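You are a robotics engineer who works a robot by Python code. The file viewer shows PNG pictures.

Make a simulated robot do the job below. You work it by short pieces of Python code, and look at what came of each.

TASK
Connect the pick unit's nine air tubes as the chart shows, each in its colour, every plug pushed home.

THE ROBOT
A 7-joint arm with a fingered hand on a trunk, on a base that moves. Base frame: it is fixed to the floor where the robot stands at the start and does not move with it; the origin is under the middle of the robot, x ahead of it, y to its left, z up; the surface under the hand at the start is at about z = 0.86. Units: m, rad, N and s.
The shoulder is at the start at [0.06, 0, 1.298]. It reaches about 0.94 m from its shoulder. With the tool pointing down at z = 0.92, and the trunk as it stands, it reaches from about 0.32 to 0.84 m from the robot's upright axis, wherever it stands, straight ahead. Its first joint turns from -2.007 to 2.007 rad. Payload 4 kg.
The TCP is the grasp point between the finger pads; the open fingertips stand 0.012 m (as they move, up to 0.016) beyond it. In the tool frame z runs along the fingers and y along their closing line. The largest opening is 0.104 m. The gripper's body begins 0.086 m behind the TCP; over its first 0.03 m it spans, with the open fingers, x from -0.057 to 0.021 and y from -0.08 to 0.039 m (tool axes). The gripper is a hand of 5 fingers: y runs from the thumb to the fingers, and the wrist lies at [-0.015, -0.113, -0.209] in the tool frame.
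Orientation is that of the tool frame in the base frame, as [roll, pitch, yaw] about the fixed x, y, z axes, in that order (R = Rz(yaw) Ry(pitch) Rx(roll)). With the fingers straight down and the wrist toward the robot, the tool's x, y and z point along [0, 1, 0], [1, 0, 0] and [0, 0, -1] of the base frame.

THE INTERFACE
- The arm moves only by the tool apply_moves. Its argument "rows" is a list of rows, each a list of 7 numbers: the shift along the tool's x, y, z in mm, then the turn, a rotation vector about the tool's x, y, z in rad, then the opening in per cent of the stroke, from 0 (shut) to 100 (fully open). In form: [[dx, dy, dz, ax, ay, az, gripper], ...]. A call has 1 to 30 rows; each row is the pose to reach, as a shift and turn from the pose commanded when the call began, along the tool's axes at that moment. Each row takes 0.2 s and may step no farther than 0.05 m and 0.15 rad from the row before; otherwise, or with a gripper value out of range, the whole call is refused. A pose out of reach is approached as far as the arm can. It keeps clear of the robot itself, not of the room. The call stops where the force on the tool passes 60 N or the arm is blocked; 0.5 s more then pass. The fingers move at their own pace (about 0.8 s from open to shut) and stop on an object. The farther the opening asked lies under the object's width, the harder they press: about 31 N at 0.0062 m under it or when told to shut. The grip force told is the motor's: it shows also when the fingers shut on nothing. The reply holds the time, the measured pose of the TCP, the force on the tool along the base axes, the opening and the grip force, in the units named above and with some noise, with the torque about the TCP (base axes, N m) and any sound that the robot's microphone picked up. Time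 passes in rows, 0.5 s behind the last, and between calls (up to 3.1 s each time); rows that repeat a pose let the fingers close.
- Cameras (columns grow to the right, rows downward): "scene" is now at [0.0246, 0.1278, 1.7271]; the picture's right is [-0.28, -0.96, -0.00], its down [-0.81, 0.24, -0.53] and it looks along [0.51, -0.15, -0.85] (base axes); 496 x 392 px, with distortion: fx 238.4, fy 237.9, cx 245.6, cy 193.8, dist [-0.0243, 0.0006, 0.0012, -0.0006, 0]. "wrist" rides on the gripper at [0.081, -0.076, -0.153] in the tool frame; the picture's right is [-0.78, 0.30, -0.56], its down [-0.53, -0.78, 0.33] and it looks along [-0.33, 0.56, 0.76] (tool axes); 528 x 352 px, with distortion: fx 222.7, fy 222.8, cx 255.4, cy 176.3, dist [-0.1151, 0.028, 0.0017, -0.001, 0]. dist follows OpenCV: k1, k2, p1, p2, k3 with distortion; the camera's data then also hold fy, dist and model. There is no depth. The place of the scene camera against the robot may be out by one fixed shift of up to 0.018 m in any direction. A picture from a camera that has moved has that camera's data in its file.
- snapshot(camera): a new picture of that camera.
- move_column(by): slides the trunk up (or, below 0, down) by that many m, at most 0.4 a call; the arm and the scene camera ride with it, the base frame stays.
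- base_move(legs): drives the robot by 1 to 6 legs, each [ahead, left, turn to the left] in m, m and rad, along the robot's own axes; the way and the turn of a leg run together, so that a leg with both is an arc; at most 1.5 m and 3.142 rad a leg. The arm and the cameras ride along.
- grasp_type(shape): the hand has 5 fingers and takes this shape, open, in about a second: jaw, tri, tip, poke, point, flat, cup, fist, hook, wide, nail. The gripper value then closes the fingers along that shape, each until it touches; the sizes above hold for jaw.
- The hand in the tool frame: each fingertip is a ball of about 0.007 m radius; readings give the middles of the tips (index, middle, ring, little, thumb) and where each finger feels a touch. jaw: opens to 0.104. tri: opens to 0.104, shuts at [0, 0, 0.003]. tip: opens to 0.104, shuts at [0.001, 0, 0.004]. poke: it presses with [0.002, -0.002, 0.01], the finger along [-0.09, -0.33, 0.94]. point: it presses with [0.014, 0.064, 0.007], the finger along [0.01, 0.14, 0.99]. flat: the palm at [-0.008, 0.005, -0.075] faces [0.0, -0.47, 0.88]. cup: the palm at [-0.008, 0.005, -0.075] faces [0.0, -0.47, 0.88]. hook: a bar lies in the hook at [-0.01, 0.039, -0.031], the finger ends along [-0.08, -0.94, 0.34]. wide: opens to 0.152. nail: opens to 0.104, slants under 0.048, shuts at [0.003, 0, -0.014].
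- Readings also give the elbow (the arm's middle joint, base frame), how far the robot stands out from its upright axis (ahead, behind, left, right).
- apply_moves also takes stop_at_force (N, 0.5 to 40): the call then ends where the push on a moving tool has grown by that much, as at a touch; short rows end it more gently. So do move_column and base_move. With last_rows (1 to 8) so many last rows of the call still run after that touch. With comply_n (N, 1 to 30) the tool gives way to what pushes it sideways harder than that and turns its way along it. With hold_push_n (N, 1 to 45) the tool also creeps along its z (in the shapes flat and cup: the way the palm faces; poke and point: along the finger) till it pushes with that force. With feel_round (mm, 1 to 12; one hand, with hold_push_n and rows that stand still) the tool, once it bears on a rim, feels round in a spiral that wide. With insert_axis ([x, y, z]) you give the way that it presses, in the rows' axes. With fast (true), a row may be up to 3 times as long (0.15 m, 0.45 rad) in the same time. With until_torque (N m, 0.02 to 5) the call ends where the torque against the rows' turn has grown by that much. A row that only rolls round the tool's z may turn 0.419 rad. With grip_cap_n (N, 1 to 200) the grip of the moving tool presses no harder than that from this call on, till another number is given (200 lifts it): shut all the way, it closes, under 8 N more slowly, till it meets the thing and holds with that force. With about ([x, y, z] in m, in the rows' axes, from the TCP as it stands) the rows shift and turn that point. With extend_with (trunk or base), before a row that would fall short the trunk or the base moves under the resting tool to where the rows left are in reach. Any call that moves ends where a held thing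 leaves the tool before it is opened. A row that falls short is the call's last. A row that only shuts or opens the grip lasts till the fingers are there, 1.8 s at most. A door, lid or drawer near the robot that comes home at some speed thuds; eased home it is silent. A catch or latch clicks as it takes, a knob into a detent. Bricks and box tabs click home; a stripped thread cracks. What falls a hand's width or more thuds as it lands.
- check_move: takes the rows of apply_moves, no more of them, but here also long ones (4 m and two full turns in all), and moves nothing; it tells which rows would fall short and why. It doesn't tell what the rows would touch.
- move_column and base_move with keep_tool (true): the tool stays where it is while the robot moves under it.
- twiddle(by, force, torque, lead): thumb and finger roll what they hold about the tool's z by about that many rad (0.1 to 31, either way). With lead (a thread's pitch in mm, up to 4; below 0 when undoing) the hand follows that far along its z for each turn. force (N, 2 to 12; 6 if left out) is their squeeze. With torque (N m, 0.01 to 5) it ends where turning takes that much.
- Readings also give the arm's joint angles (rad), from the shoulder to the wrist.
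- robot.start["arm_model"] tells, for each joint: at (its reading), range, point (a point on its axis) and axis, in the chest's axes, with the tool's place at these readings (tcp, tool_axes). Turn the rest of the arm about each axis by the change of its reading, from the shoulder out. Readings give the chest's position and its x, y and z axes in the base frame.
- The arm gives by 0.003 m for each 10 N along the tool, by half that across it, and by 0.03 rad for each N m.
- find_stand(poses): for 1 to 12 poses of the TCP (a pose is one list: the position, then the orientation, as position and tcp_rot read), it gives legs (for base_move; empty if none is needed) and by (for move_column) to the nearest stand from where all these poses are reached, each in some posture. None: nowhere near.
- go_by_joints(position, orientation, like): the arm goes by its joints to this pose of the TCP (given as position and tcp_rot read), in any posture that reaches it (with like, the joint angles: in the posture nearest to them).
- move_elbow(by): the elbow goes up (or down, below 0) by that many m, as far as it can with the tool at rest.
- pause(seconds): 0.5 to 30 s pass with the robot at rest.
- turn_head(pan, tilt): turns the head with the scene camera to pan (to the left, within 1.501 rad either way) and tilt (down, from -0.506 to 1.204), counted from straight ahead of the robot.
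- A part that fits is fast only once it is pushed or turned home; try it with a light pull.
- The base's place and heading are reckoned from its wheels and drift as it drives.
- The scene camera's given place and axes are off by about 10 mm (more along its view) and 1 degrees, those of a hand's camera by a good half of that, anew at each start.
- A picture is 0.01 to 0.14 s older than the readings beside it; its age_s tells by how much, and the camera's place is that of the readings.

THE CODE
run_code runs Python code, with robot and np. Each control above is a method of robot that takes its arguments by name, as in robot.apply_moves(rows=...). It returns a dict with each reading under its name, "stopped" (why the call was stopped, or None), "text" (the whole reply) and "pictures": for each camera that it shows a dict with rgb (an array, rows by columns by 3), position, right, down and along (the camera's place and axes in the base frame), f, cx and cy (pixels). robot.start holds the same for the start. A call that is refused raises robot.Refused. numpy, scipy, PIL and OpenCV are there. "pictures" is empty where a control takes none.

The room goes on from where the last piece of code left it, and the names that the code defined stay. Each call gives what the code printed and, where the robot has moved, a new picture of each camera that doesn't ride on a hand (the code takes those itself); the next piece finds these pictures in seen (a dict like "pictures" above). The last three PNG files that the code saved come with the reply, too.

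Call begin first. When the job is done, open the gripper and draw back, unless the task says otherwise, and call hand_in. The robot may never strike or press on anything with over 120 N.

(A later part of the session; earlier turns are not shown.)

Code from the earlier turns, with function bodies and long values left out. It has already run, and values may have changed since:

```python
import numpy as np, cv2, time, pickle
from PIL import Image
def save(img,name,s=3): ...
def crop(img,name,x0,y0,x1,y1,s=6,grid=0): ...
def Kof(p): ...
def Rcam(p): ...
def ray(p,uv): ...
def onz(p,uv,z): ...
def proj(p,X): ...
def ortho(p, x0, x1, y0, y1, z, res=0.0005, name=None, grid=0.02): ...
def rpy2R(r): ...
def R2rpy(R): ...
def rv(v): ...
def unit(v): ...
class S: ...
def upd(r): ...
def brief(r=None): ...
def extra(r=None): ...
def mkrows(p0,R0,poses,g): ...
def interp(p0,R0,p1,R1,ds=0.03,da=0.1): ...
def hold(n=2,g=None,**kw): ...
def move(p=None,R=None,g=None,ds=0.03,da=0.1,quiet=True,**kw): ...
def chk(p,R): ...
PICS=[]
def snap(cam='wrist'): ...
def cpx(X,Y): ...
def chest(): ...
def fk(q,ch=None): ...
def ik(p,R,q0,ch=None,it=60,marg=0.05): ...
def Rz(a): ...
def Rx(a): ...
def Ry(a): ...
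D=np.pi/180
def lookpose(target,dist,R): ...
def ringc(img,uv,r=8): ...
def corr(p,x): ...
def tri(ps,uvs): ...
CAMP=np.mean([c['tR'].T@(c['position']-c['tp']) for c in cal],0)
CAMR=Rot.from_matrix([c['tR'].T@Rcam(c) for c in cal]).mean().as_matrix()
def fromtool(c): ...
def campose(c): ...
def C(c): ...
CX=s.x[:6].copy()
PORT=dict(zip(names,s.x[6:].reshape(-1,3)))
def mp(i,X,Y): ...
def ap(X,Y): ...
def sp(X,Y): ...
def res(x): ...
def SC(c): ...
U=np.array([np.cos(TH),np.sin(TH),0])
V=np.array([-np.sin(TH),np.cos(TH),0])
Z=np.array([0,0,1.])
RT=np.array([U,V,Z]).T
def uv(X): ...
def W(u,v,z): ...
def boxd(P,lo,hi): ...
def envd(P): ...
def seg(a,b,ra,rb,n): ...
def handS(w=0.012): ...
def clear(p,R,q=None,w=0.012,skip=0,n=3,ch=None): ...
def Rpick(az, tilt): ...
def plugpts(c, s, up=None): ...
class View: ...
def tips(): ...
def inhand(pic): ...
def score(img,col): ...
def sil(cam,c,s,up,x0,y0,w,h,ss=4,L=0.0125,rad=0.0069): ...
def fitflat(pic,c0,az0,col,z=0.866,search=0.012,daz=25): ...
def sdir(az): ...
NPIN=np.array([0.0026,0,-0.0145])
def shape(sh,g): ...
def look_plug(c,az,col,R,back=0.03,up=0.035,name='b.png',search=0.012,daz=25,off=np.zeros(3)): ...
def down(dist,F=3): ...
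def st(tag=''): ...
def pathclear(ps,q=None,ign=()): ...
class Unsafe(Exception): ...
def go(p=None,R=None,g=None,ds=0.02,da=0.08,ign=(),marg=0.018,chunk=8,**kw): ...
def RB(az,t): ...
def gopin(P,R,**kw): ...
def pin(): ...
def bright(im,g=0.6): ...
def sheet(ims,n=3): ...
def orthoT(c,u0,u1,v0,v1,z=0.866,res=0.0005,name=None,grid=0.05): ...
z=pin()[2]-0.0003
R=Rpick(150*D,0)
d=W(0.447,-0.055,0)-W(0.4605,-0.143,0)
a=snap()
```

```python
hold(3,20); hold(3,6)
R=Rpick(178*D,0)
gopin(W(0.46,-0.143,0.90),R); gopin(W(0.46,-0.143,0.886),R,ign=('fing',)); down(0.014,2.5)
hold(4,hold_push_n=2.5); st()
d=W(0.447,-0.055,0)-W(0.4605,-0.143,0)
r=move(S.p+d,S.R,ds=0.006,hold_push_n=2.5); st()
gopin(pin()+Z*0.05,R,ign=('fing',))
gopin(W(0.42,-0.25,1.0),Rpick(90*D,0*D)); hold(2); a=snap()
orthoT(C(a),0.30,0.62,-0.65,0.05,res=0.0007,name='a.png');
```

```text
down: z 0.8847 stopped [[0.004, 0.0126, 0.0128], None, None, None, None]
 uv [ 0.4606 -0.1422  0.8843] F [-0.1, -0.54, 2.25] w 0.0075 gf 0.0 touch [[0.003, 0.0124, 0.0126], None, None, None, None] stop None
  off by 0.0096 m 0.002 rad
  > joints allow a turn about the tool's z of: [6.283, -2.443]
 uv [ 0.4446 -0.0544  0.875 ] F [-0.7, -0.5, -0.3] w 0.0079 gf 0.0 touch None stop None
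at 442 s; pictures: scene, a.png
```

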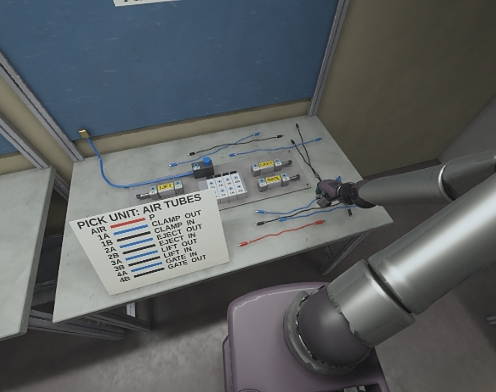

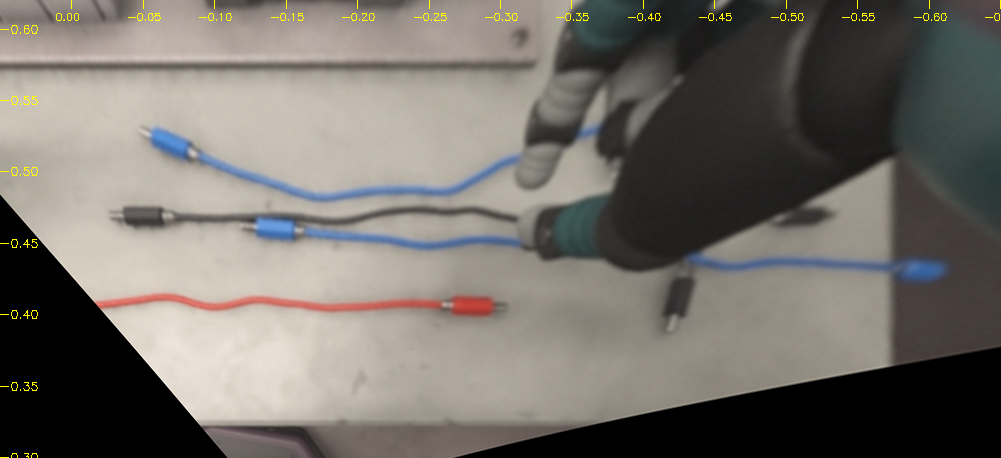

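```python
h11=r'''
def locate(c,az,col,R,side=0.03,up=0.035,name=None,search=0.012,daz=25,ign=('fing',)):
    # view with the plug on the tool's +x side of the pinch
    xh=unit(R[:,0]*[1,1,0]); gopin(c-side*xh+Z*up,R,ign=ign); hold(2); a=snap()
    c,az,q=fitflat(a,c,az,col,z=c[2],search=search,daz=daz); print('plug uv',uv(c),'az',round(az/D,1),'q',round(q,2))
    S.v=View(a,c,60,45,5).plug(c,sdir(az))
    if name: S.v.save(name)
    return c,az
def tq(): print('   T',S.r['wrist_torque'])
'''
exec(h11)
hold(3,22)
c,az=locate(W(0.406,-0.28,0.866),-90*D,'red',Rpick(90*D,10*D))
R=Rpick(az+np.pi,0); gopin(c+Z*0.017,R,g=20,ign=('fing',)); down(0.018,2.5)
hold(6,0,grip_cap_n=4); st()
move(S.p-0.022*U,S.R,ds=0.004); st(); hold(4,20); move(S.p+Z*0.04); shape('nail',20)
c,az=locate(c-0.022*U,az,'red',Rpick(90*D,10*D),name='b.png')
```

```text
plug uv [ 0.405  -0.2795  0.866 ] az -90.8 q 0.7
down: z 0.8721 stopped [[0.003, 0.019, 0.0125], None, None, None, None]
 uv [ 0.4063 -0.2808  0.8724] F [0.42, -0.14, 1.39] w 0.0082 gf 4.2 touch [[0.0013, 0.0063, 0.0071], None, None, None, [0.0001, -0.008, 0.0064]] stop None
 uv [ 0.3861 -0.282   0.8733] F [0.6, 0.7, 1.7] w 0.0083 gf 3.9 touch [[0.0009, 0.0063, 0.0068], None, None, None, [0.0, -0.0079, 0.0068]] stop None
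plug uv [ 0.3857 -0.2804  0.866 ] az -92.2 q 0.68
at 462 s; pictures: scene, b.png
```

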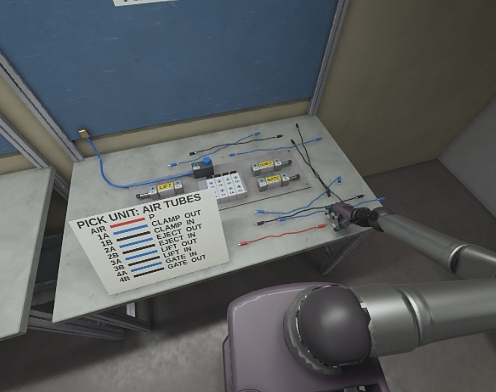

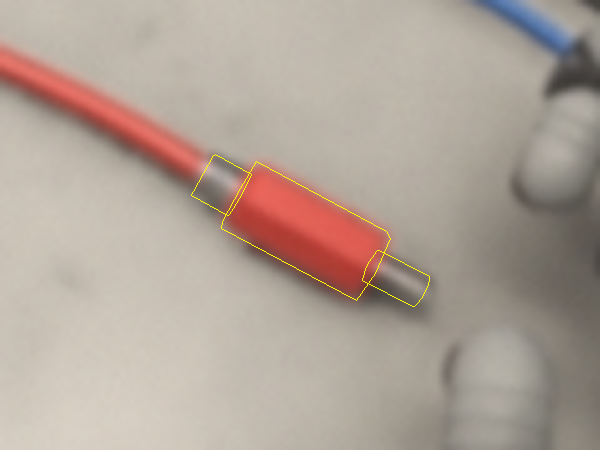

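```python
s=sdir(az); R=RB(az,50*D)
gopin(c+Z*0.05,R); gopin(c-0.005*s+Z*0.016,R,ign=('fing',)); down(0.022,3); hold(4,hold_push_n=3); st(); tq(); print(pin())
r=hold(5,0,grip_cap_n=6,hold_push_n=3); st(); tips(); tq(); print(pin())
cT=S.R.T@(c-S.p); sT=S.R.T@s; upT=S.R.T@Z
vs=[inhand(snap())]
gopin(pin()+Z*0.015,R,ign=('fing',),ds=0.005); st(); vs.append(inhand(snap()))
upd(robot.pause(seconds=8)); st(); vs.append(inhand(snap()))
Image.fromarray(bright(sheet([v.im[120:500,200:600] for v in vs]))).save('a.png')
```

```text
down: z 0.8611 stopped [None, None, None, None, [0.0076, -0.0133, -0.0088]]
 uv [ 0.3831 -0.2885  0.8608] F [-0.02, 0.04, 3.94] w 0.021 gf 0.0 touch [None, None, None, None, [0.0084, -0.0132, -0.0083]] stop None
   T [0.03, 0.05, 0.0]
[ 0.4249 -0.2064  0.868 ]
 uv [ 0.3836 -0.289   0.861 ] F [0.59, 0.35, 4.25] w 0.0093 gf 5.7 touch [[0.003, 0.0063, -0.0083], None, None, None, [0.0027, -0.0075, -0.0094]] stop None
  tips [0.0026, 0.0114, -0.0142] [0.0021, -0.014, -0.016]
   T [0.03, -0.01, -0.02]
[ 0.4255 -0.2068  0.8683]
 uv [ 0.3831 -0.2892  0.8752] F [0.2, -0.3, -0.7] w 0.009 gf 2.8 touch [[0.0043, 0.0062, -0.0113], None, None, None, [0.0027, -0.0078, -0.0112]] stop None
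 uv [ 0.3833 -0.291   0.8767] F [-0.04, -0.08, -0.17] w 0.009 gf 3.1 touch [[0.0048, 0.0059, -0.0116], None, None, None, [0.0019, -0.0078, -0.0108]] stop None
at 482 s; pictures: scene, a.png
```

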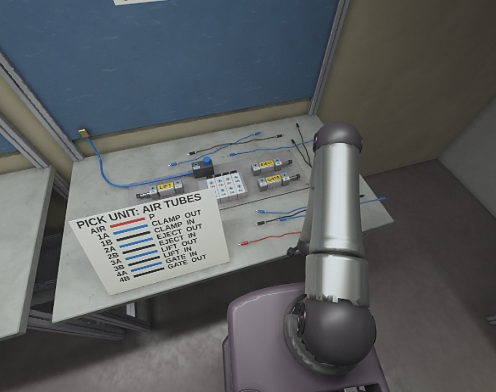

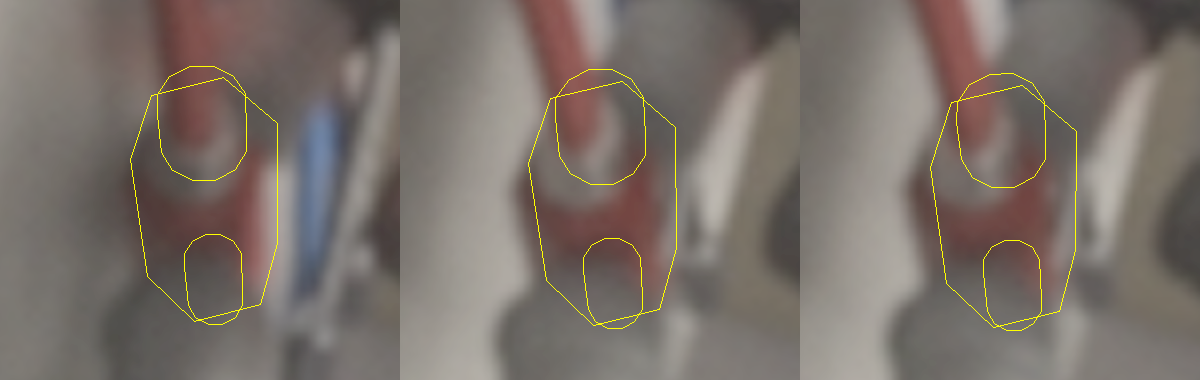

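```python
vs=[]
try:
    P1=W(0.42,-0.27,0.905); gopin(P1,S.R,ign=('fing',),ds=0.008); st(); vs.append(inhand(snap()))
    P1=W(0.44,-0.24,0.915)
    for t in (-20,10,40):
        gopin(P1,Rpick(az+np.pi,t*D),ign=('fing',),ds=0.008,da=0.05); st(); vs.append(inhand(snap()))
    upd(robot.pause(seconds=10)); st(); vs.append(inhand(snap()))
except Unsafe as e: print(e)
Image.fromarray(bright(sheet([v.im[120:500,200:600] for v in vs]))).save('a.png')
```

```text
uv [ 0.4183 -0.2819  0.8969] F [-0.8, 0.5, 1.3] w 0.009 gf 3.3 touch [[0.0043, 0.0067, -0.0119], None, None, None, [0.0035, -0.008, -0.0104]] stop None
stopped: stopped in row 7: the held thing left the tool; the commanded pose is now the measured one
at 485 s; pictures: scene, a.png
```

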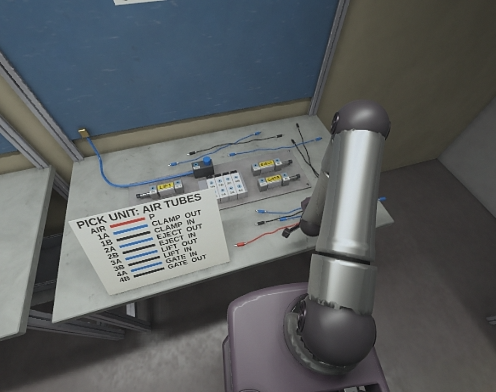

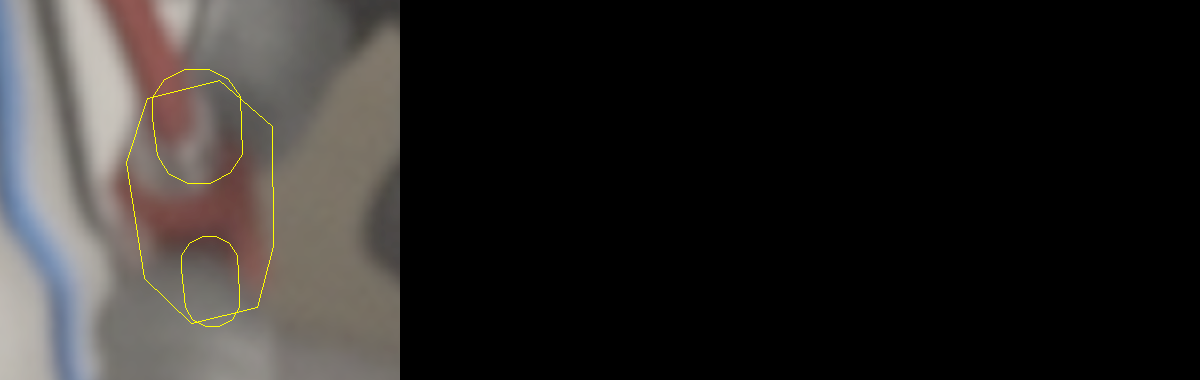

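```python
hold(3,20); gopin(W(0.44,-0.22,0.97),Rpick(90*D,10*D)); hold(2); a=snap()
orthoT(C(a),0.30,0.62,-0.4,0.1,res=0.0008,name='a.png')
c,az=locate(W(0.52,-0.068,0.866),68*D,'blue',Rpick(68*D,15*D),name='b.png')
def RA(h,t):
    # insertion pose: hand points along table azimuth h, tool z tilted t from vertical, camera side low
    return Rpick(h+np.pi,-t)
for h,t in [(-45,72),(-30,72),(0,72)]:
    R=RA(h*D,t*D); p=PORT['GI']+Z*0.017-R@NPIN; q,e=ik(p,R,S.q); print(h,uv(p+R@CAMP),clear(p,R,q,n=4),q,e)
```

```text
plug uv [ 0.5194 -0.0694  0.866 ] az 67.8 q 0.75
-45 [ 0.4737 -0.1559  0.9003] [(0.0067, 'gate', 'h11'), (0.0129, 'table', 'h58'), (0.0322, 'eject', 'h0'), (0.0527, 'plate', 'h11')] [ 0.0348  1.3947 -0.2211  1.5992 -0.189  -1.2067 -1.1277] 3.286922193969832e-06
-30 [ 0.4648 -0.2002  0.9003] [(0.0067, 'gate', 'h11'), (0.0129, 'table', 'h58'), (0.032, 'eject', 'h0'), (0.0527, 'plate', 'h11')] [ 0.2097  1.3971 -0.1726  1.5317 -0.6173 -1.2367 -1.1065] 2.338341359443827e-06
0 [ 0.4821 -0.288   0.9003] [(0.0068, 'gate', 'h3'), (0.0129, 'table', 'h58'), (0.0357, 'eject', 'h11'), (0.0527, 'plate', 'h11')] [ 0.4993  1.4713 -0.001   1.1954 -1.4812 -1.2458 -0.889 ] 8.57508683886378e-06
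at 493 s; pictures: scene, a.png, b.png
```

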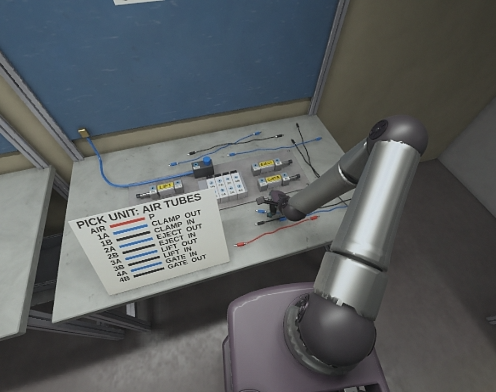

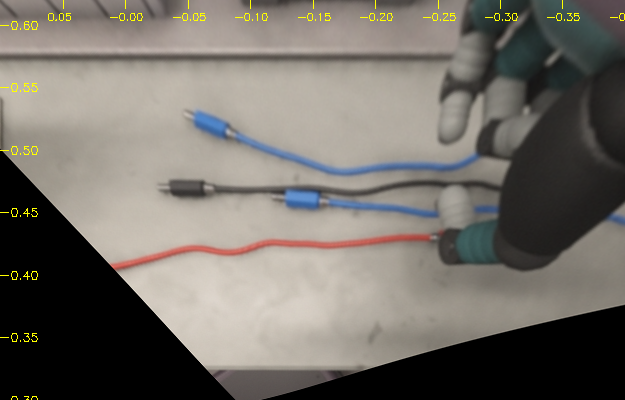

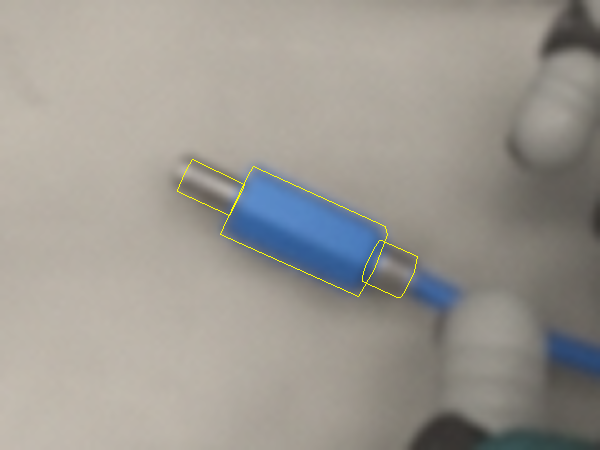

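```python
h12=r'''
F_=('fing',)
def slide(c,az,c2,az2,t=15*D,flip=False,g=20):
    shape('tip',g); f=np.pi if flip else 0
    R=Rpick(az+f,t); gopin(c+Z*0.035,R,ign=F_); gopin(c+Z*0.017,R,ign=F_); down(0.018,2.5)
    hold(6,0,grip_cap_n=4); st('slide')
    z=pin()[2]+0.0003; R2=Rpick(az2+f,t); P=np.array([c2[0],c2[1],z])
    try: gopin(P,R2,ign=F_,ds=0.007,da=0.05,chunk=30)
    except Unsafe as e: print(e)
    st('slid'); hold(4,g); move(S.p+Z*0.035)
def cage(c,az,t=20*D,back=0.002,cap=8,flip=False,g=20,lift=0.012):
    global cT,sT,upT
    shape('nail',g); s=sdir(az); R=Rpick(az+(np.pi if flip else 0),t)
    gopin(c-back*s+Z*0.035,R,ign=F_); gopin(c-back*s+Z*0.015,R,ign=F_); down(0.02,3); hold(3,hold_push_n=3); print('  pin z',pin()[2],S.r.get('touch'))
    hold(6,0,grip_cap_n=5,hold_push_n=3); st('shut')
    cT=S.R.T@(c-S.p); sT=S.R.T@s; upT=S.R.T@Z
    hold(1,0,grip_cap_n=cap)
    move(S.p+Z*lift,ds=0.004); hold(6); st('up')
'''
exec(h12)
slide(c,az,W(0.520,0.02,0.866),90*D,t=25*D)
shape('nail',20); c,az=locate(W(0.52,0.02,0.866),90*D,'blue',Rpick(90*D,25*D))
cage(c,az); v=inhand(snap()); v.save('a.png')
```

```text
down: z 0.8722 stopped [None, None, None, None, [-0.0047, -0.0204, 0.0113]]
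slide uv [ 0.5175 -0.0699  0.8721] F [-1.04, 0.07, 2.72] w 0.0051 gf 3.8 touch [[0.0005, 0.0067, 0.0069], None, None, None, [-0.0006, -0.0085, 0.0069]] stop None
slid uv [0.5193 0.0192 0.8734] F [-0.3, -1.5, 4.3] w 0.0028 gf 4.1 touch [[-0.0001, 0.0064, 0.0066], None, None, None, [-0.0013, -0.0072, 0.0074]] stop None
plug uv [0.5205 0.0196 0.866 ] az 89.7 q 0.74
down: z 0.8543 stopped None
  pin z 0.8674021867170247 [None, None, None, None, [-0.0018, -0.0208, -0.0082]]
shut uv [0.5216 0.0199 0.8518] F [-0.07, -0.06, 3.75] w 0.0103 gf 4.9 touch [[0.0009, 0.0087, -0.0113], None, None, None, [0.0016, -0.0076, -0.013]] stop None
  off by 0.0046 m 0.002 rad
  > touch: [[0.0014, 0.0061, -0.0118], -, -, -, [0.0018, -0.0071, -0.0129]]
  > joints allow a turn about the tool's z of: [6.283, -0.698]
up uv [0.5193 0.0232 0.8624] F [0.0, -0.31, 0.01] w 0.0089 gf 3.5 touch [[0.0035, 0.0062, -0.0116], None, None, None, [0.002, -0.0072, -0.0116]] stop None
at 527 s; pictures: scene, a.png
```

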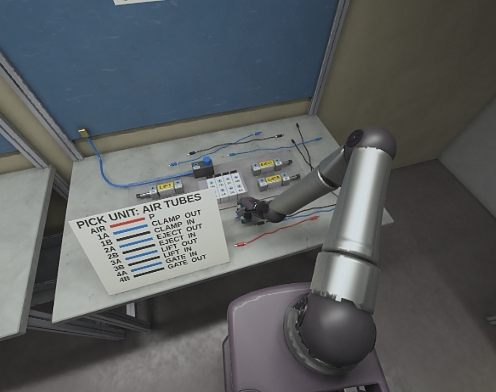

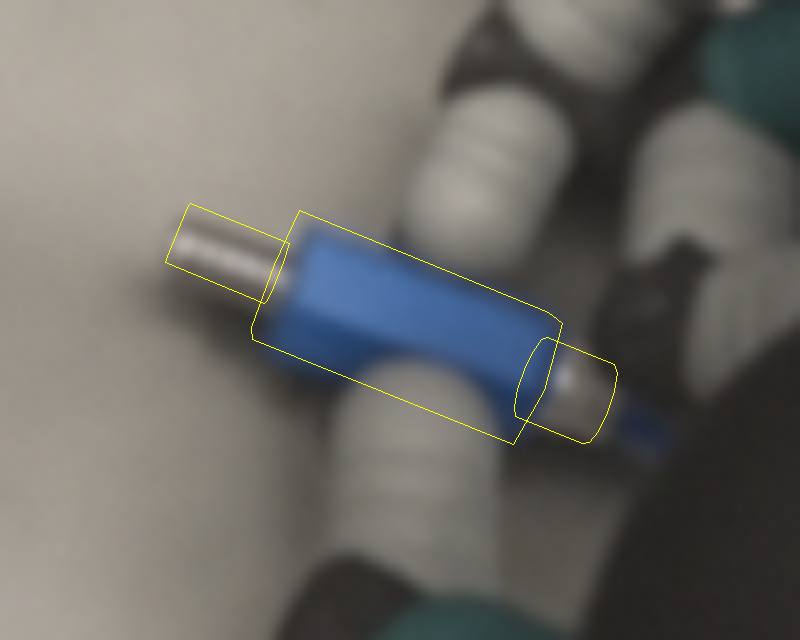

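```python
vs=[]
hold(12,0,grip_cap_n=15); st(); vs.append(inhand(snap()))
hold(2,0,grip_cap_n=10)
try:
    gopin(W(0.52,-0.08,0.95),Rpick(90*D,15*D),ign=F_,ds=0.012,da=0.06); st(); vs.append(inhand(snap()))
    gopin(W(0.55,-0.2,0.97),Rpick(110*D,-20*D),ds=0.012,da=0.06); st(); vs.append(inhand(snap()))
    gopin(W(0.60,-0.21,0.97),Rpick(125*D,-48*D),ds=0.012,da=0.06); st(); vs.append(inhand(snap()))
    gopin(PORT['GI']+Z*0.05,RA(-45*D,72*D),ds=0.012,da=0.06); hold(3); st(); vs.append(inhand(snap()))
except Unsafe as e: print(e)
Image.fromarray(bright(sheet([v.im[120:520,100:700] for v in vs]),0.8)).save('a.png'); save(PICS[-1]['rgb'],'b.png',2)
```

```text
uv [0.5193 0.0232 0.8623] F [0.03, -0.16, -0.04] w 0.0072 gf 7.0 touch [[0.0016, 0.0053, -0.0102], None, None, None, [0.0037, -0.0086, -0.0113]] stop None
 uv [ 0.5213 -0.0794  0.9352] F [0.3, 0.2, -0.1] w 0.0069 gf 3.9 touch [[0.0015, 0.0054, -0.0096], None, None, None, [0.0037, -0.0077, -0.0102]] stop None
 uv [ 0.5521 -0.2063  0.9588] F [-0.4, 0.4, -0.8] w 0.0068 gf 4.4 touch [[0.0021, 0.0046, -0.0102], None, None, None, [0.0024, -0.0067, -0.0102]] stop None
 uv [ 0.607  -0.2201  0.9634] F [0.3, 0.8, 0.1] w 0.0068 gf 4.6 touch [[0.002, 0.0053, -0.0107], None, None, None, [0.002, -0.0075, -0.0113]] stop None
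 uv [ 0.6455 -0.2225  0.9635] F [-0.15, 0.35, -0.13] w 0.0068 gf 4.2 touch [[0.0042, 0.006, -0.0103], None, None, None, [0.0016, -0.0065, -0.0096]] stop None
at 545 s; pictures: scene, a.png, b.png
```

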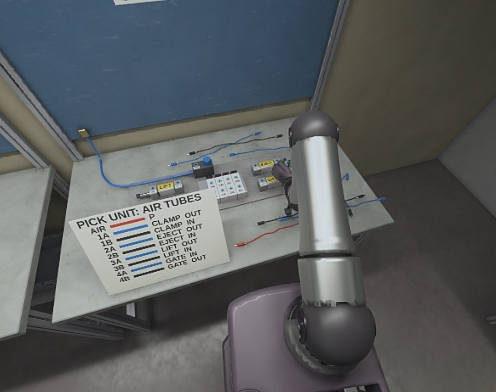

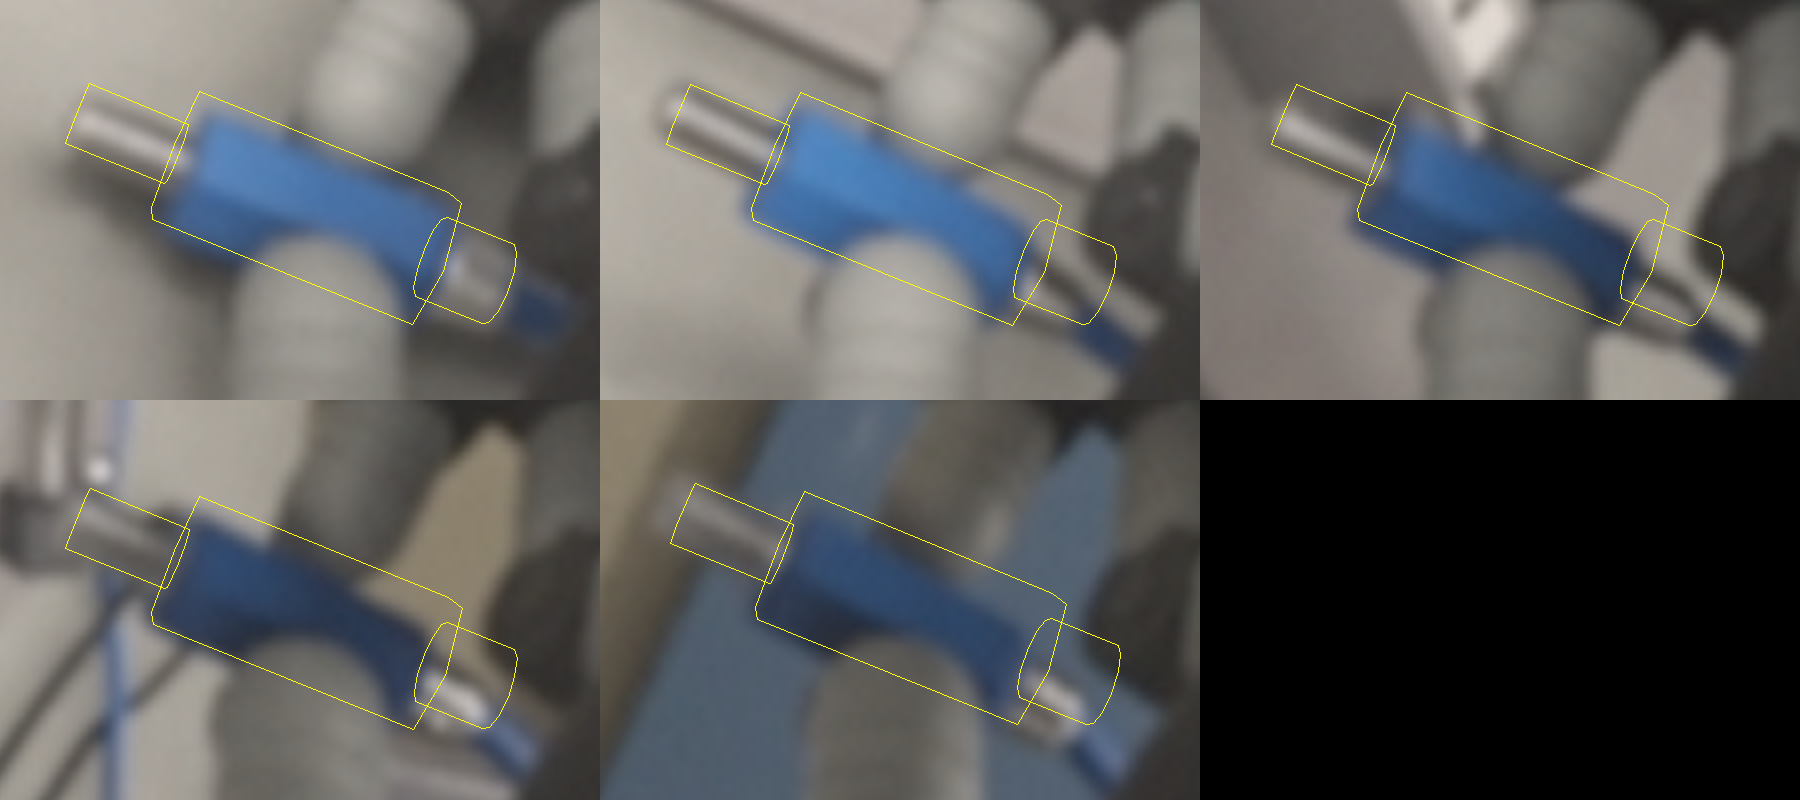

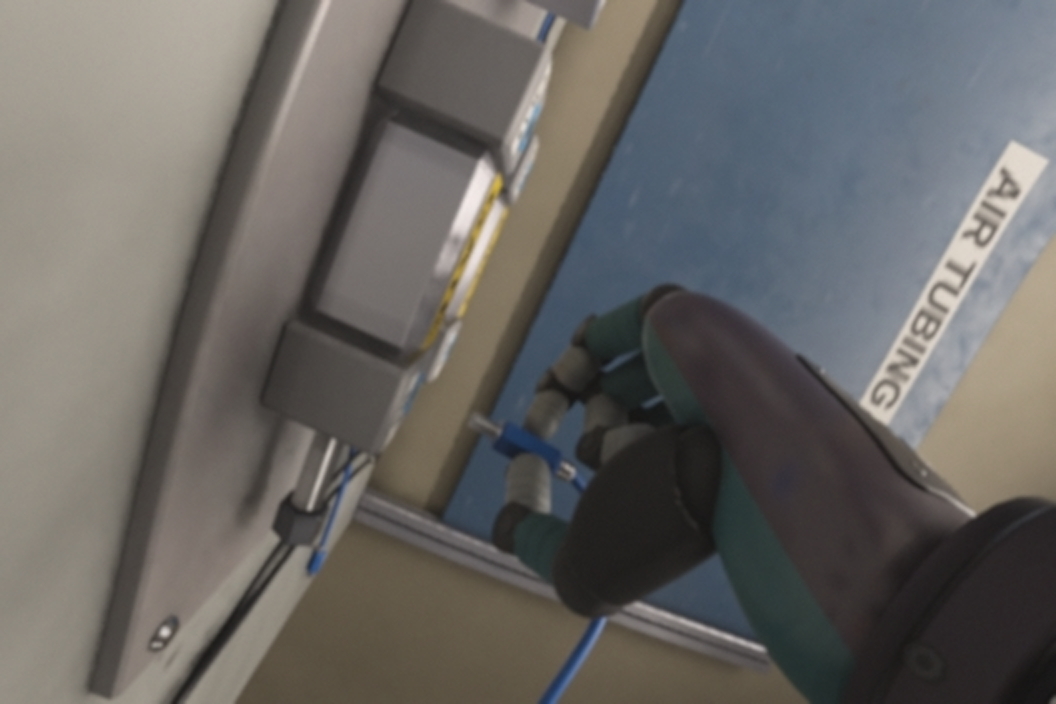

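```python
h13=r'''
def toolcam(pic):
    q=dict(pic); q['position']=CAMP.copy(); q['right'],q['down'],q['along']=CAMR.T; return corr(q,CX)
def ony(tc,px,y):
    d=ray(tc,px)[0]; return tc['position']+d*(y-tc['position'][1])/d[1]
def HV(pic,sc=10): return View(toolcam(pic),np.array([0.006,-0.001,-0.010]),38,28,sc,raw=True)
'''
exec(h13)
v=vs[-1]; a=PICS[-1]; tc=toolcam(a)
for y in(-0.001,):
    A=ony(tc,v.uv(157,217),y); B=ony(tc,v.uv(578,442),y); F=ony(tc,v.uv(285,292),y); Rr=ony(tc,v.uv(515,410),y)
    print(A,F,Rr,B,np.linalg.norm(A-F),np.linalg.norm(F-Rr),np.linalg.norm(B-Rr),np.degrees(np.arctan2((A-B)[0],(A-B)[2])))
sT=unit(A-B); cT=(F+Rr)/2
hv=HV(a).plug(cT,sT,np.array([0,0,1.])).dot(A); Image.fromarray(bright(hv.im,0.7)).save('a.png')
vv=View(a,PORT['GI']+Z*0.015,50,40,8).ring(PORT['GI'],0.008).ring(PORT['GO'],0.008).dot(PORT['GI'],r=2); vv.save('b.png',both=True)
```

```text
[ 0.0293 -0.001  -0.0064] [ 0.0146 -0.001  -0.0069] [-0.0115 -0.001  -0.0107] [-0.019  -0.001  -0.0118] 0.014700261236741998 0.02640788117934492 0.007598803821200286 83.57914872857233
at 545 s; pictures: a.png, b.png
```

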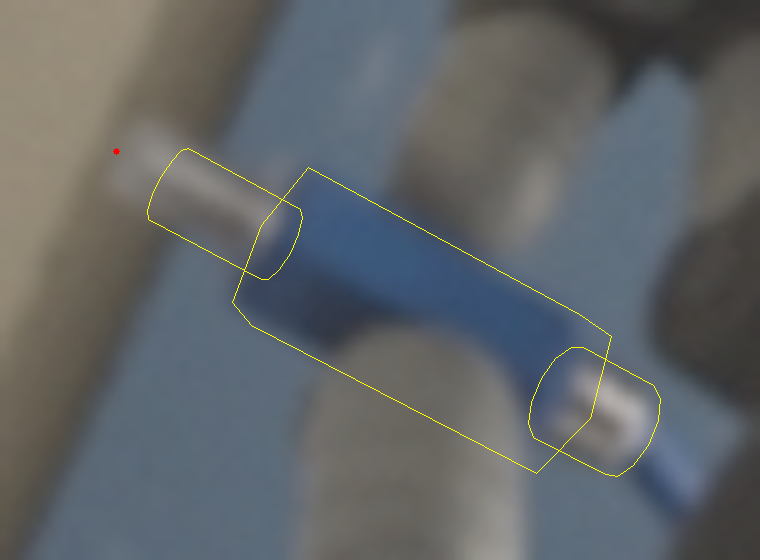

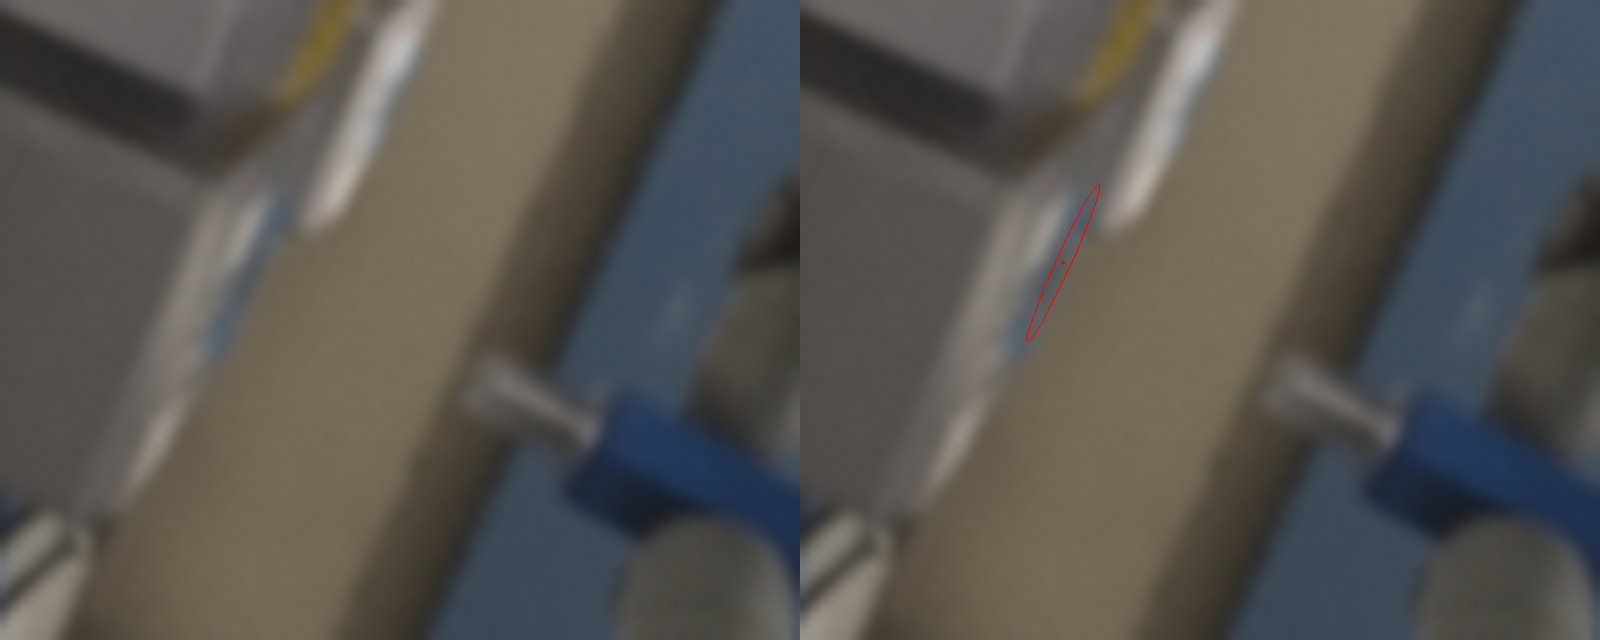

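```python
for n in PORT:
    PORT[n][2]=0.914 if n!='AIR' else 0.936
h14=r'''
def rel(d,n=None,w=None,hold_rows=0,about=None,**kw):
    d=np.array(d,float); n=n or max(1,int(np.ceil(np.linalg.norm(d)/0.004))); dt=S.R.T@d*1000; wt=np.zeros(3) if w is None else S.R.T@w
    rows=[[float(x) for x in list(dt*k/n)+list(wt*k/n)]+[S.g] for k in range(1,n+1)]; rows+=[rows[-1]]*hold_rows
    if about is not None: kw['about']=[float(x) for x in about]
    return upd(robot.apply_moves(rows=rows,**kw))
def toolpose(pic):
    c=campose(pic); R=Rcam(c)@CAMR.T; return c['position']-R@CAMP,R
def tipw(pic,A):
    p,R=toolpose(pic); return p+R@A
def PV(pic,port,sc=8):
    v=View(pic,PORT[port]+Z*0.014,42,32,sc).ring(PORT[port],0.008); v.im=bright(v.im,0.75); v.clean=bright(v.clean,0.75); return v
'''
exec(h14)
TIP=A.copy(); R=RA(-20*D,74*D)
go(PORT['GI']+Z*0.02-R@TIP,R,ds=0.008,da=0.05); go(PORT['GI']+Z*0.005-R@TIP,R,ds=0.005,ign=F_); hold(2); st()
a=snap(); print((tipw(a,TIP)-PORT['GI'])@RT)
PV(a,'GI').dot(tipw(a,TIP),r=2).dot(PORT['GI']+Z*0.005,(0,255,0),2).save('a.png',both=True)
View(snap('scene'),PORT['GI'],30,25,12).save('b.png')
```

```text
uv [ 0.6511 -0.217   0.9458] F [0.07, 0.05, 0.0] w 0.0068 gf 4.2 touch [[0.0036, 0.005, -0.0103], None, None, None, [0.0017, -0.0071, -0.0103]] stop None
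[-0.0004 -0.0009  0.0056]
at 550 s; pictures: scene, a.png, b.png
```

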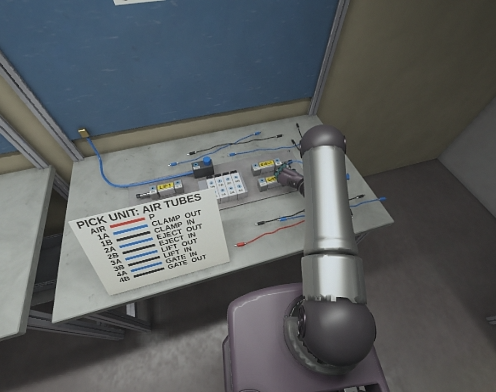

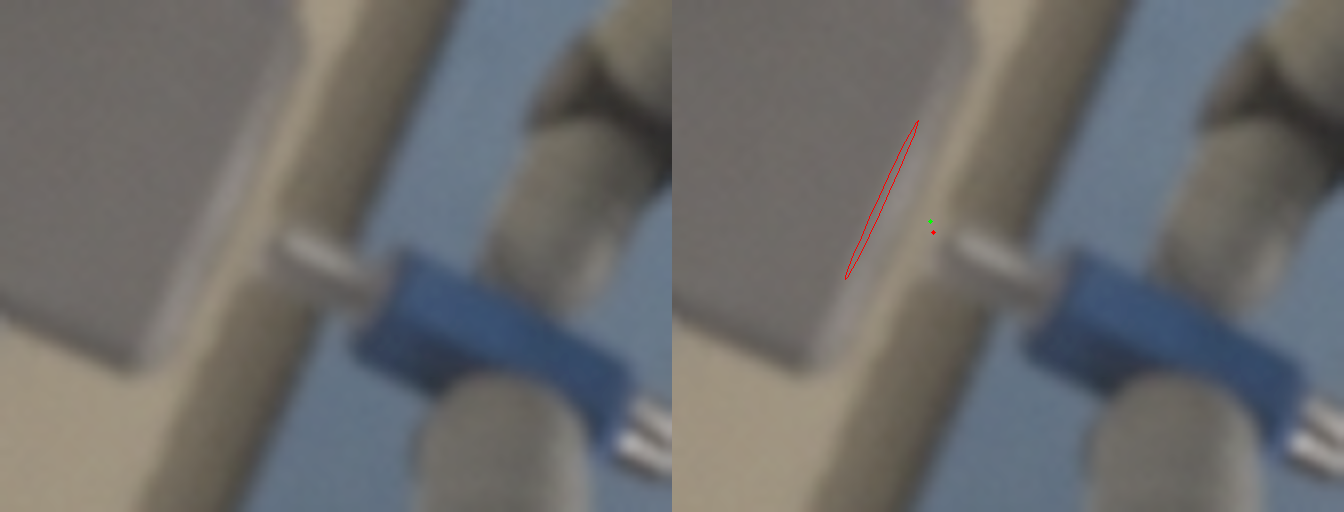

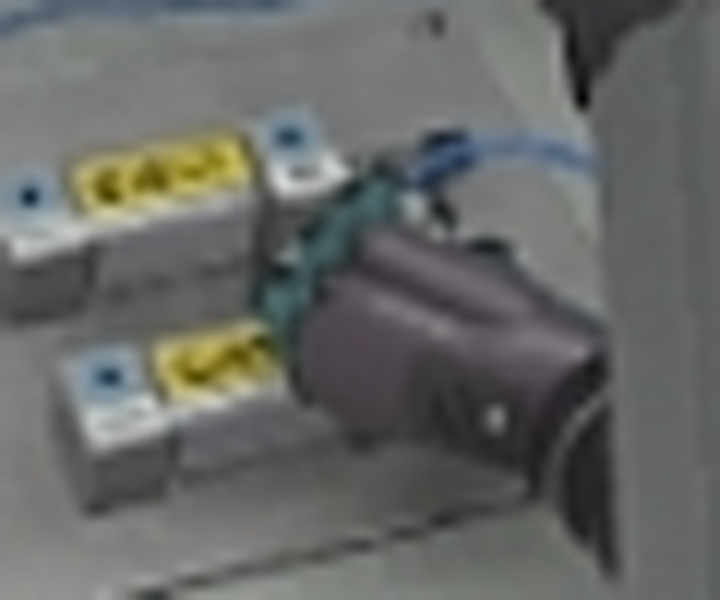

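```python
v=PV(a,'GI'); TIP=ony(toolcam(a),v.uv(262,244),-0.001); print(TIP)
e=PORT['GI']+Z*0.002-tipw(a,TIP); print(e@RT); rel(e,hold_rows=2)
vs=[]
for k in range(5):
    if k: rel(-Z*0.002,hold_rows=3)
    st(); a=snap(); print('   tip',(tipw(a,TIP)-PORT['GI'])@RT); vs.append(PV(a,'GI',6).dot(tipw(a,TIP),r=2))
    if S.r.get('mean force',[0,0,0])[2]>2: break
Image.fromarray(sheet([v.im for v in vs])).save('a.png')
```

```text
[ 0.0281 -0.001  -0.0045]
[-0.0016  0.0016 -0.0042]
 uv [ 0.6503 -0.2148  0.9411] F [-0.07, -0.3, -0.29] w 0.0069 gf 4.1 touch [[0.0035, 0.0051, -0.0098], None, None, None, [0.0022, -0.0072, -0.0102]] stop None
   tip [0.001  0.0007 0.0012]
 uv [ 0.6489 -0.2147  0.9388] F [0.12, 0.12, -0.08] w 0.0069 gf 4.8 touch [[0.0031, 0.005, -0.0104], None, None, None, [0.003, -0.0064, -0.0106]] stop None
   tip [-0.0003 -0.0003 -0.0009]
 uv [ 0.6503 -0.2161  0.9372] F [-0.1, -0.41, 0.81] w 0.0069 gf 4.2 touch [[0.0008, 0.005, -0.0095], None, None, None, [0.0039, -0.0082, -0.0099]] stop None
   tip [ 0.0006 -0.0016 -0.0024]
 uv [ 0.6481 -0.2162  0.9364] F [-0.04, -1.01, 2.77] w 0.0065 gf 9.5 touch [[0.0, 0.0039, -0.0082], None, None, None, [0.002, -0.0082, -0.0098]] stop None
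   tip [-0.0006 -0.0012 -0.0039]
at 554 s; pictures: scene, a.png
```

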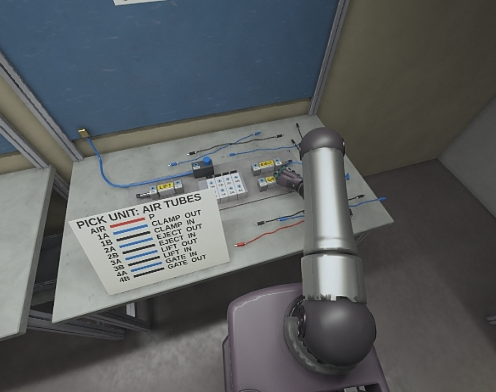

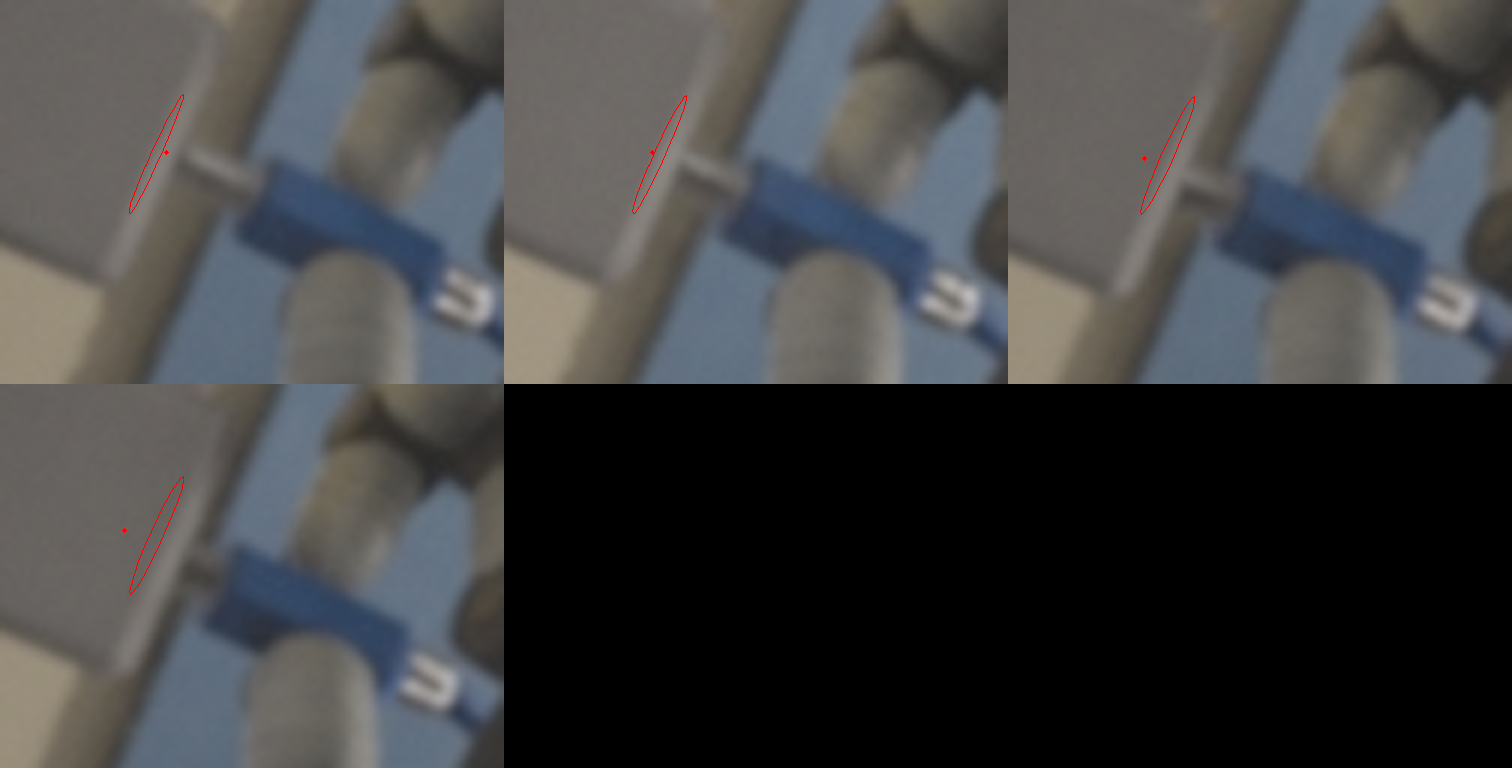

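```python
hd=sdir(-20*D); vs=[]
for d in [-0.002*hd-0.001*V,-0.001*hd-Z*0.0015,-0.001*hd-Z*0.002,-Z*0.002]:
    rel(d,hold_rows=3); st(); tq(); a=snap(); print('   tip',(tipw(a,TIP)-PORT['GI'])@RT); vs.append(PV(a,'GI',6).dot(tipw(a,TIP),r=2))
    if S.r.get('mean force',[0,0,0])[2]>5: break
Image.fromarray(sheet([v.im for v in vs],4)).save('a.png')
```

```text
uv [ 0.6487 -0.2157  0.9353] F [0.82, -1.67, 3.0] w 0.0065 gf 10.1 touch [[-0.0009, 0.0032, -0.009], None, None, None, [0.003, -0.0083, -0.0106]] stop None
   T [0.01, 0.0, -0.01]
   tip [-0.001  -0.0004 -0.0049]
 uv [ 0.647  -0.2141  0.9356] F [0.98, -1.2, 3.69] w 0.0064 gf 9.6 touch [[0.0016, 0.0046, -0.0085], None, None, None, [0.0043, -0.0075, -0.0104]] stop None
   T [-0.02, 0.01, 0.03]
   tip [-0.0019  0.0005 -0.0045]
 uv [ 0.646  -0.2154  0.9327] F [0.92, -1.26, 3.68] w 0.0064 gf 9.7 touch [[0.0055, 0.0053, -0.0096], None, None, None, [0.0041, -0.0078, -0.01]] stop None
   T [-0.02, 0.03, 0.01]
   tip [-0.0033 -0.0007 -0.007 ]
 uv [ 0.6458 -0.2144  0.9322] F [1.22, -1.28, 5.88] w 0.0064 gf 10.3 touch [[0.0041, 0.0053, -0.0093], None, None, None, [0.0048, -0.0078, -0.0107]] stop None
   T [-0.02, 0.05, 0.02]
   tip [-0.0033 -0.0003 -0.0078]
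at 557 s; pictures: scene
```

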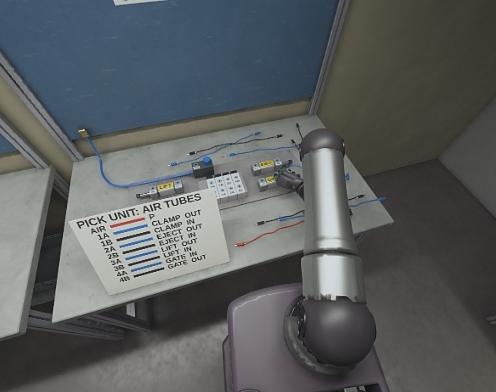

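```python
Image.fromarray(sheet([v.im for v in vs],2)).save('c.png')
```

```text
at 557 s; pictures: c.png
```

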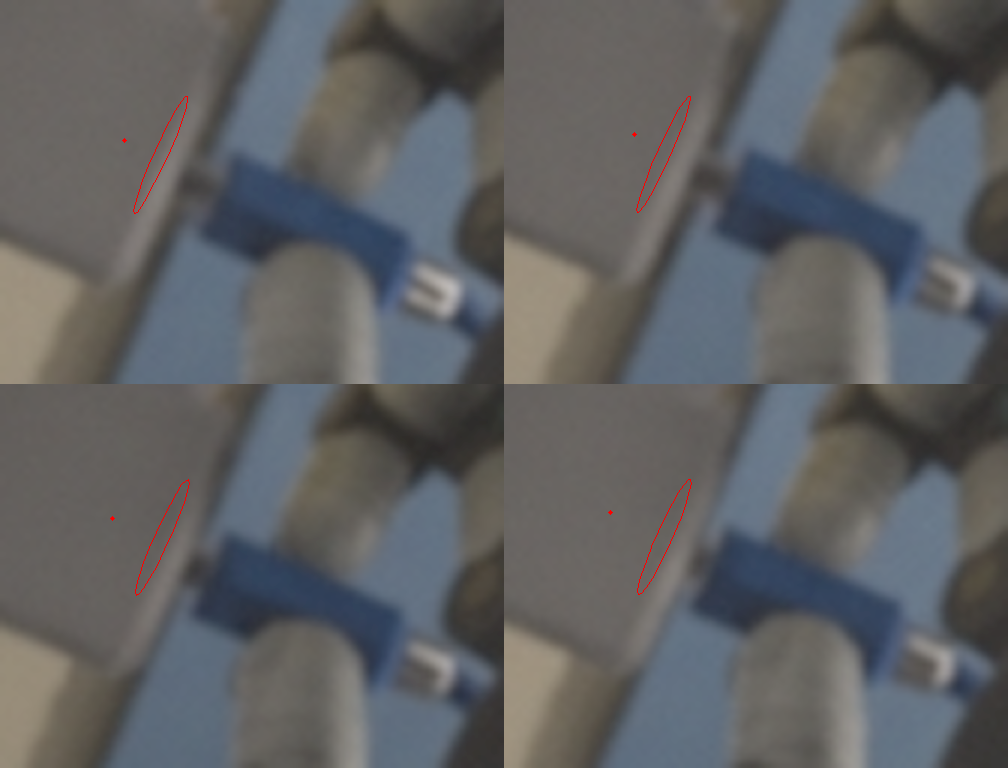

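```python
vs=[]; hold(2,0,grip_cap_n=22); st()
for k in range(8):
    F=np.array(S.r.get('mean force',[0,0,0])); d=np.array([F[0],F[1],0])*0.0005
    rel(d-Z*0.0015,hold_rows=3); st(); a=snap(); print('   tip',(tipw(a,TIP)-PORT['GI'])@RT); vs.append(PV(a,'GI',5).dot(tipw(a,TIP),r=2))
    if S.r.get('mean force',[0,0,0])[2]>16 or 'click' in S.r['text'] or S.r['stopped']: break
Image.fromarray(sheet([v.im for v in vs],3)).save('a.png')
```

```text
uv [ 0.6454 -0.2147  0.932 ] F [1.22, -1.68, 6.52] w 0.0048 gf 21.8 touch [[0.004, 0.0047, -0.0082], None, None, None, [0.0055, -0.0072, -0.0085]] stop None
 uv [ 0.6465 -0.2153  0.9302] F [0.28, -1.62, 8.56] w 0.0047 gf 22.2 touch [[0.0024, 0.0053, -0.0085], None, None, None, [0.0029, -0.0067, -0.0089]] stop None
   tip [-0.003  -0.0008 -0.0084]
 uv [ 0.6468 -0.2155  0.9313] F [-0.37, -1.55, 11.07] w 0.0047 gf 22.0 touch [[0.0019, 0.0045, -0.0083], None, None, None, [0.0034, -0.0068, -0.0087]] stop None
   tip [-0.0027 -0.0015 -0.0087]
 uv [ 0.6467 -0.2158  0.9311] F [0.19, -0.45, 12.5] w 0.0048 gf 21.8 touch [[0.0018, 0.0053, -0.0074], None, None, None, [0.0012, -0.0074, -0.0089]] stop None
   tip [-0.0028 -0.0017 -0.0089]
 uv [ 0.6458 -0.2173  0.9269] F [0.44, 0.0, 9.8] w 0.0048 gf 21.6 touch [[0.0032, 0.0049, -0.0076], None, None, None, [0.0014, -0.0073, -0.0096]] stop None
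   >> heard: snap
   tip [-0.0029 -0.002  -0.013 ]
 uv [ 0.6462 -0.2171  0.9265] F [0.76, 0.16, 10.13] w 0.005 gf 22.3 touch [[0.003, 0.0051, -0.0081], None, None, None, [0.002, -0.0066, -0.0093]] stop None
   tip [-0.003  -0.0021 -0.0133]
 uv [ 0.6465 -0.2171  0.9261] F [-0.13, 0.79, 13.78] w 0.0052 gf 21.8 touch [[0.0017, 0.0053, -0.0086], None, None, None, [0.002, -0.0055, -0.0099]] stop None
   tip [-0.0026 -0.002  -0.0132]
 uv [ 0.6462 -0.2162  0.9257] F [-0.34, 0.2, 16.7] w 0.0051 gf 21.9 touch [[0.001, 0.0057, -0.009], None, None, None, [0.0016, -0.0068, -0.0093]] stop None
   tip [-0.0026 -0.0015 -0.0135]
at 564 s; pictures: scene, a.png
```

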